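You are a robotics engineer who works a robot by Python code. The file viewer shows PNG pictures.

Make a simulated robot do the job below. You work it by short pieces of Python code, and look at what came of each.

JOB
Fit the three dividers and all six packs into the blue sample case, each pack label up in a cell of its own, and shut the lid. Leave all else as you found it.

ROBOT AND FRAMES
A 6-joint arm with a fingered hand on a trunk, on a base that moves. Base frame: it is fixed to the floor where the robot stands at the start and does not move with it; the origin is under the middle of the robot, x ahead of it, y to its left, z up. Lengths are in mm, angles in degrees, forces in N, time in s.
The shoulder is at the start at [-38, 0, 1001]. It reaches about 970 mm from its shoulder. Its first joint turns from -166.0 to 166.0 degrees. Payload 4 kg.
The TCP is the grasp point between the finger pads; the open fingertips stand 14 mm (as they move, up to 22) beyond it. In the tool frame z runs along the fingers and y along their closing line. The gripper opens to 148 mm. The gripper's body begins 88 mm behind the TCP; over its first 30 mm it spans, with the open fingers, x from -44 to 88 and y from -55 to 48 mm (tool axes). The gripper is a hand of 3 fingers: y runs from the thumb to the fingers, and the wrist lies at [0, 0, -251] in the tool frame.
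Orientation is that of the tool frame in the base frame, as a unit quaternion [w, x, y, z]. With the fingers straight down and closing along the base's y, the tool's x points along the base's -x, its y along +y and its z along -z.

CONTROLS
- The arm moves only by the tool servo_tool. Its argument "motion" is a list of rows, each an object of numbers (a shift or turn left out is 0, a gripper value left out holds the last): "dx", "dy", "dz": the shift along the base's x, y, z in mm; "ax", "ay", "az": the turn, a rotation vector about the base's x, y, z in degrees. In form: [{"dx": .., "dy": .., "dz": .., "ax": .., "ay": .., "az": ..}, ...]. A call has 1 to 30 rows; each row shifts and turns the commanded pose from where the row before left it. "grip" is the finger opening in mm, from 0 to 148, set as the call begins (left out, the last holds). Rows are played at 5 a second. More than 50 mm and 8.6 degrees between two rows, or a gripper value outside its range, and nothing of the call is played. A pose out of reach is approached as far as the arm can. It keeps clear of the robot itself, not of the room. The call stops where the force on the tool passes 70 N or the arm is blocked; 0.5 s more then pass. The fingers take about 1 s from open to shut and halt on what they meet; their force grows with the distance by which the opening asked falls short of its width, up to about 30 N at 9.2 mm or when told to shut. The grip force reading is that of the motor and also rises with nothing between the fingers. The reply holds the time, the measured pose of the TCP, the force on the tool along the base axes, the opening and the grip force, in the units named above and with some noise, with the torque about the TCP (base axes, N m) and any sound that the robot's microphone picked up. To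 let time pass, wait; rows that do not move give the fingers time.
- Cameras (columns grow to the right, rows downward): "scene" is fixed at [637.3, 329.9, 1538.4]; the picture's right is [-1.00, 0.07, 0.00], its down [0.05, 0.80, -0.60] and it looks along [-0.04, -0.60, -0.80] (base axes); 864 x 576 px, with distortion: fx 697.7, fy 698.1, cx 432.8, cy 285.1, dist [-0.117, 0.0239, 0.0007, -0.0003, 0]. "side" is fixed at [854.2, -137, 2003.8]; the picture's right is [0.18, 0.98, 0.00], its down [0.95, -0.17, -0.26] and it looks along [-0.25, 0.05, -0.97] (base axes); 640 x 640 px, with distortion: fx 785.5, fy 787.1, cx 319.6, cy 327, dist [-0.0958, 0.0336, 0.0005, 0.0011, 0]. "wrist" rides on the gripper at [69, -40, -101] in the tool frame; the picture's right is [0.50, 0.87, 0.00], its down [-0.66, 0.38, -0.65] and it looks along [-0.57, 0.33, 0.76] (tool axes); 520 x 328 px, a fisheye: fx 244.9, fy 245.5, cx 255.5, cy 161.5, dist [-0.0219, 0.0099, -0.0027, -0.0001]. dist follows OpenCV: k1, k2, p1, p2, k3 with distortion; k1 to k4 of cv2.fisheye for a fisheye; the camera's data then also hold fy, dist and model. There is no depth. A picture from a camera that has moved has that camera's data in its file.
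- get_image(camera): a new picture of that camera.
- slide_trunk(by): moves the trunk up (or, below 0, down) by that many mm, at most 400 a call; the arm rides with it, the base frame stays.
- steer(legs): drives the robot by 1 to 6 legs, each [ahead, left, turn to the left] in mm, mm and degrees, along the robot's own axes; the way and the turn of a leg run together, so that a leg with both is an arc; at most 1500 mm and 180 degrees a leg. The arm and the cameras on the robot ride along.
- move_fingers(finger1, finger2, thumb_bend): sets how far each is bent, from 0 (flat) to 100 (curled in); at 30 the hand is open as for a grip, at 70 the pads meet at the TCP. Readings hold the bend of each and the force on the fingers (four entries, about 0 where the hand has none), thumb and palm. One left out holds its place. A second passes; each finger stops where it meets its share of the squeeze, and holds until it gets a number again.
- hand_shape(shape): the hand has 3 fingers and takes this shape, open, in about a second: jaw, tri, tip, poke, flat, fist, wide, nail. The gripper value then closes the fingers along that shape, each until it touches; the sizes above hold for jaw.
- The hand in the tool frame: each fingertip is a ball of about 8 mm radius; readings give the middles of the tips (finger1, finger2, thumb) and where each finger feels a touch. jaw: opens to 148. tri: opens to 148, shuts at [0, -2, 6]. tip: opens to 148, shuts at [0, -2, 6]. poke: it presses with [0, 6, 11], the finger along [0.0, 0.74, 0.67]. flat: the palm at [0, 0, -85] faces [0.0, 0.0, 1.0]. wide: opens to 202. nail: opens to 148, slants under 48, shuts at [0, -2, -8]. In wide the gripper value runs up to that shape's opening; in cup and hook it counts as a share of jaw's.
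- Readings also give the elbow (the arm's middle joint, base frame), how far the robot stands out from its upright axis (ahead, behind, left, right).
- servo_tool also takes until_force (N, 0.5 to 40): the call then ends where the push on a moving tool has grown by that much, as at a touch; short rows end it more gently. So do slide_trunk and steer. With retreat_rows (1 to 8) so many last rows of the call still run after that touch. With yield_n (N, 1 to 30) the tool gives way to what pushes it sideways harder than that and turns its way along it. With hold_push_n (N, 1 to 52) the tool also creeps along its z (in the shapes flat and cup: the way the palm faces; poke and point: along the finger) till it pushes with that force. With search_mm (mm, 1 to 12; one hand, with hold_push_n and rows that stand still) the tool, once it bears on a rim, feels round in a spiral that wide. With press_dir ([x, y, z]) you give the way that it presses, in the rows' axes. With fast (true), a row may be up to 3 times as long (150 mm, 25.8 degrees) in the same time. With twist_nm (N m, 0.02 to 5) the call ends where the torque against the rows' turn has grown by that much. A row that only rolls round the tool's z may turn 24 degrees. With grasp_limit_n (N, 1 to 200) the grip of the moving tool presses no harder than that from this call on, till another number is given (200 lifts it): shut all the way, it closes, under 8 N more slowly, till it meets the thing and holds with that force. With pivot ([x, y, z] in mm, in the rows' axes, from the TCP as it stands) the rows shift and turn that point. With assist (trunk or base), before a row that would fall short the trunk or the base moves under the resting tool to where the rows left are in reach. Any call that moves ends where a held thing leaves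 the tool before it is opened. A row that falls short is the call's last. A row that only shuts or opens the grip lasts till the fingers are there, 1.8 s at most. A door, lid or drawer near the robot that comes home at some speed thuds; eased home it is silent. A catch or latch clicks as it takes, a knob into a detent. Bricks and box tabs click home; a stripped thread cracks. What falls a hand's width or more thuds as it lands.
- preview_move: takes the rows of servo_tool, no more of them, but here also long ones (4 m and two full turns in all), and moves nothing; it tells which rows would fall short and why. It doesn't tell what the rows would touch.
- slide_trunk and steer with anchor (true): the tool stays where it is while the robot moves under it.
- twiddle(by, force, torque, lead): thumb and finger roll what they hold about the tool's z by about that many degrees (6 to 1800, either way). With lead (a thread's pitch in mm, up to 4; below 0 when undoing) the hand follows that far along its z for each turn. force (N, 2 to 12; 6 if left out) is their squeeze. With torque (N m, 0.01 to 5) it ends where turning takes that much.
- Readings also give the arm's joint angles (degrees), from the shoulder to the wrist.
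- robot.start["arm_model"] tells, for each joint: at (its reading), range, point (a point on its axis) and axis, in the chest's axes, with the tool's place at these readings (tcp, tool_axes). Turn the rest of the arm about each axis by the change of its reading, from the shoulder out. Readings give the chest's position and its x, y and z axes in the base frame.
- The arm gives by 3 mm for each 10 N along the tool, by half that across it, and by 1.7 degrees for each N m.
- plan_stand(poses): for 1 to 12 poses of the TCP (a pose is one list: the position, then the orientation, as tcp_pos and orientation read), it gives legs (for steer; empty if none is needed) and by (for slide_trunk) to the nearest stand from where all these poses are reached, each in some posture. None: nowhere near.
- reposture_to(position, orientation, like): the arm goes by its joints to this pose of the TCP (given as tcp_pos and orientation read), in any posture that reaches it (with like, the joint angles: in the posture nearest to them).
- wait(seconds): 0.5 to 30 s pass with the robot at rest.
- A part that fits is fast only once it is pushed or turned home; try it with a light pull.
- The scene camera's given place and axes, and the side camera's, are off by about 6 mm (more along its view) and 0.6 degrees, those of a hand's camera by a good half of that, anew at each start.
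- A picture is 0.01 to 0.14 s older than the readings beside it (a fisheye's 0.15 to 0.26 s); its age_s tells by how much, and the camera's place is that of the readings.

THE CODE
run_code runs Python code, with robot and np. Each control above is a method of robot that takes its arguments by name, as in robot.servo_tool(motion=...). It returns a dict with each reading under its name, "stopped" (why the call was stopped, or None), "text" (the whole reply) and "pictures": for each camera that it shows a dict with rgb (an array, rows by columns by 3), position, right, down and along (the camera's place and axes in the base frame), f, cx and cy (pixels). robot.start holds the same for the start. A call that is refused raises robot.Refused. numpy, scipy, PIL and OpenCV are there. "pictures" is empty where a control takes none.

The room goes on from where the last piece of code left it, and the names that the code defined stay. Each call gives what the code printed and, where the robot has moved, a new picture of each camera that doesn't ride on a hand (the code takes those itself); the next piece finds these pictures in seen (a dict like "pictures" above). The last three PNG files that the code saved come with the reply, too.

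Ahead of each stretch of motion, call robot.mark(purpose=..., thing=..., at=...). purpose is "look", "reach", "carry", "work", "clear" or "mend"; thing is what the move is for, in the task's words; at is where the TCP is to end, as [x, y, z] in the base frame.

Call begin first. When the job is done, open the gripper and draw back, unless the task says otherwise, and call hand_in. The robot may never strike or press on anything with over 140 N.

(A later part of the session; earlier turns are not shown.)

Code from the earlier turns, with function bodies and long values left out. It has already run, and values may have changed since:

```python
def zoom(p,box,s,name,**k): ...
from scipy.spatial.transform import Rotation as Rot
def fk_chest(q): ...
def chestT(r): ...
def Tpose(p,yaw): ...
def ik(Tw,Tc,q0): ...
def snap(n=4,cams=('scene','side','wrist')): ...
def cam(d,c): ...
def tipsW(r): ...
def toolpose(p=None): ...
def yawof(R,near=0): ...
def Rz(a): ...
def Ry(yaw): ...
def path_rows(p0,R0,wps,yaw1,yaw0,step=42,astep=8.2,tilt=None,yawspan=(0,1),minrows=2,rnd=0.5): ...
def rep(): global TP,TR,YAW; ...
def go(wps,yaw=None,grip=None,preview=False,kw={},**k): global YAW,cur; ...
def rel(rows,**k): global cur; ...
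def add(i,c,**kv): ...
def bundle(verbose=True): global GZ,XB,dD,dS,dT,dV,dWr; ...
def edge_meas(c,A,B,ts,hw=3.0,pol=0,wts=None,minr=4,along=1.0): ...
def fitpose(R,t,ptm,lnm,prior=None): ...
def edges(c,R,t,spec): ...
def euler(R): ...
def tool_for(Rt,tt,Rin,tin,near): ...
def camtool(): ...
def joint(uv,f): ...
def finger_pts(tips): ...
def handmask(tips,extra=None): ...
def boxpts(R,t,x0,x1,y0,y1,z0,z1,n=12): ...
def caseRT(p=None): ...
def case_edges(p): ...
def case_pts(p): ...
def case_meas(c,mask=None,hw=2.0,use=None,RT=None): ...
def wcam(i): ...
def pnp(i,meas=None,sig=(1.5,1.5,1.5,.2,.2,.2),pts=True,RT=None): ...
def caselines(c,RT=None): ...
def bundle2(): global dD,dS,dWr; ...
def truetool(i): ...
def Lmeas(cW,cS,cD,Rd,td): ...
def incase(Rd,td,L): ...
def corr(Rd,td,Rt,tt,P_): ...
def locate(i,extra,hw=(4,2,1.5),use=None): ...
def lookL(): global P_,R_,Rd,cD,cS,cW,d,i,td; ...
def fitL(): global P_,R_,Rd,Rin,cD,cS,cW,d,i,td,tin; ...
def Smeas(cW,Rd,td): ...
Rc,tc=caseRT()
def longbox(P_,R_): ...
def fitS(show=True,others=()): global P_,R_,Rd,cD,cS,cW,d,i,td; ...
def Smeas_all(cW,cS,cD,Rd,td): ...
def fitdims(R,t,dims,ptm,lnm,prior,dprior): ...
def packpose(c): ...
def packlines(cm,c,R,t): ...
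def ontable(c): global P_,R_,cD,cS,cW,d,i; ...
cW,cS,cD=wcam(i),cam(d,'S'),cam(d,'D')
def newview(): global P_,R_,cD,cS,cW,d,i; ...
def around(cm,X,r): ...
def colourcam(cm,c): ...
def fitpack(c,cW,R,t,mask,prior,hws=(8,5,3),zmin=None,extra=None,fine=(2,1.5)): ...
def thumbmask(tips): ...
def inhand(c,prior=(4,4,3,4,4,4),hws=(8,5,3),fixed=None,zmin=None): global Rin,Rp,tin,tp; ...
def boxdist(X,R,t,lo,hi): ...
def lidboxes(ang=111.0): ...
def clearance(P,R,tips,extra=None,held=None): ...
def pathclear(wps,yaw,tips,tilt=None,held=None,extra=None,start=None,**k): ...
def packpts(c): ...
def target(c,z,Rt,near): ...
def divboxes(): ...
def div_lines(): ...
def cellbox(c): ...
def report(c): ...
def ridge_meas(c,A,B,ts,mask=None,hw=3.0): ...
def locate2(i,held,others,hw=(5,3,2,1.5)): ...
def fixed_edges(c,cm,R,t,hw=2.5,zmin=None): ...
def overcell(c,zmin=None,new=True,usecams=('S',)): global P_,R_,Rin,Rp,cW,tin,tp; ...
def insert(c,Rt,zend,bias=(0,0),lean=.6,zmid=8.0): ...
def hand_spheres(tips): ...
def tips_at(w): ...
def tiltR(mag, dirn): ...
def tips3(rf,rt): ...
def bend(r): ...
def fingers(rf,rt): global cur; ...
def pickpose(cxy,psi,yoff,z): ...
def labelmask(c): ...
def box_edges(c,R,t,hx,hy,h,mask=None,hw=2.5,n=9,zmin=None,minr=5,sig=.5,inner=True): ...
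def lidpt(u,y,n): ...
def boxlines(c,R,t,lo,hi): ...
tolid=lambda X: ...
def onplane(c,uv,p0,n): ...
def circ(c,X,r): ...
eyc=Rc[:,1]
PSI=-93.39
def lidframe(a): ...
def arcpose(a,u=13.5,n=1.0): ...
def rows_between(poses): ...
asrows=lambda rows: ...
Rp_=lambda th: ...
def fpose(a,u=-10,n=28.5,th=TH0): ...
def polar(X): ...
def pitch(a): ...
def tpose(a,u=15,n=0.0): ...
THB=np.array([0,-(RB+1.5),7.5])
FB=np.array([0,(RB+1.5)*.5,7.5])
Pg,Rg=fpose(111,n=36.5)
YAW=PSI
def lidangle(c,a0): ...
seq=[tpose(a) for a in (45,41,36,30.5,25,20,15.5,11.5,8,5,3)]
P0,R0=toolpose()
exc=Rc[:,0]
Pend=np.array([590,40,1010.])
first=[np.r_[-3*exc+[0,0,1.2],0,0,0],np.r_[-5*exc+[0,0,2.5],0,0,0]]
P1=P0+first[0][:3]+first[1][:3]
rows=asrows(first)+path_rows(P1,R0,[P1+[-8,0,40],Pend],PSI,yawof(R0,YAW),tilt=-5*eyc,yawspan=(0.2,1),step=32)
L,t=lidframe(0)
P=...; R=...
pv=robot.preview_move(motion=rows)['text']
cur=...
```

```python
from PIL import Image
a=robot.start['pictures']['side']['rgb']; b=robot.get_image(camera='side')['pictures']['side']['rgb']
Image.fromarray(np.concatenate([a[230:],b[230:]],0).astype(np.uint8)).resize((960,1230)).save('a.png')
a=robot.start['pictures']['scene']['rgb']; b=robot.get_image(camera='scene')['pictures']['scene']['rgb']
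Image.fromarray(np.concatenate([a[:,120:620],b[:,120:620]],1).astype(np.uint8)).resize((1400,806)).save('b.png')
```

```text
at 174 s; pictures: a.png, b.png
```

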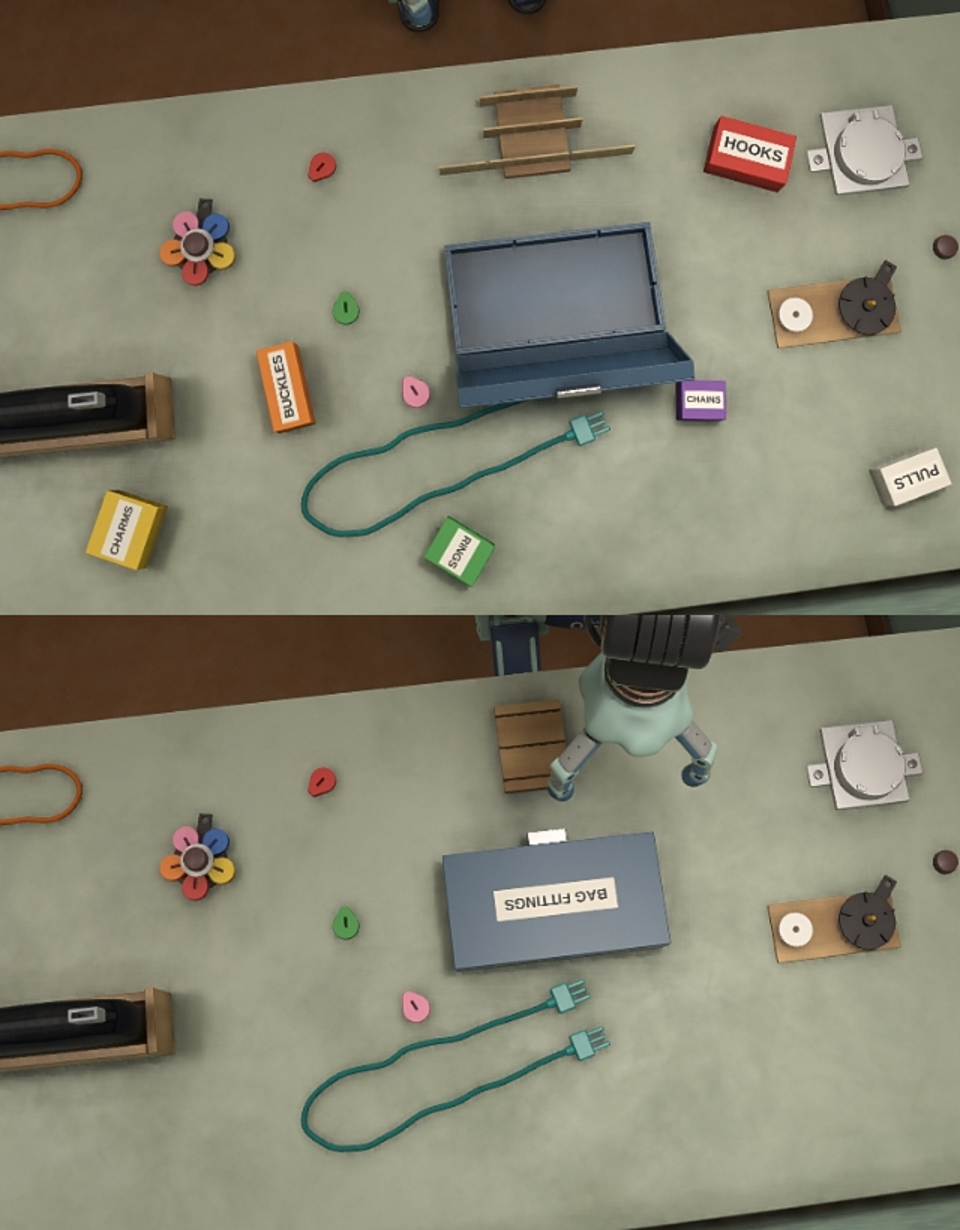

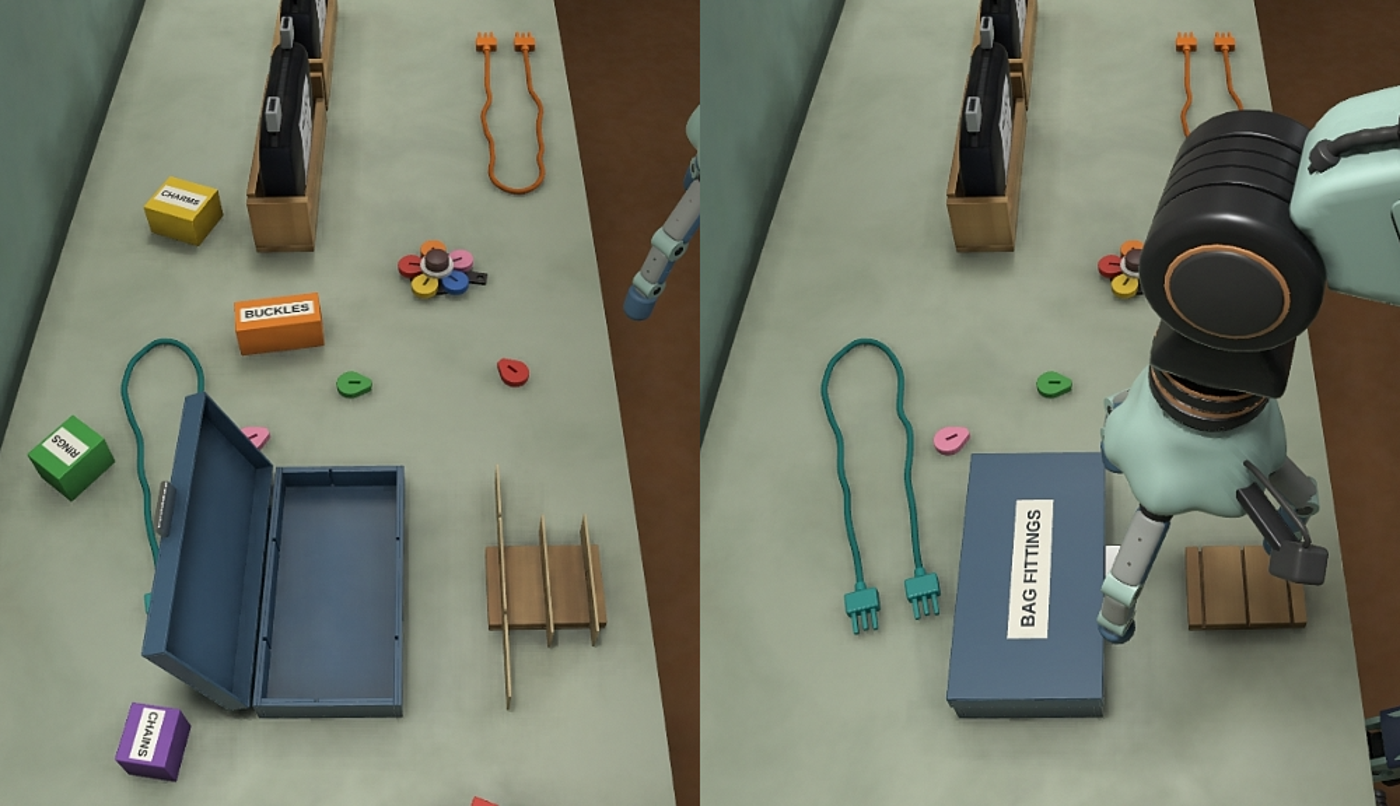

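Request:
hand_in()

```text
Handed in.
```

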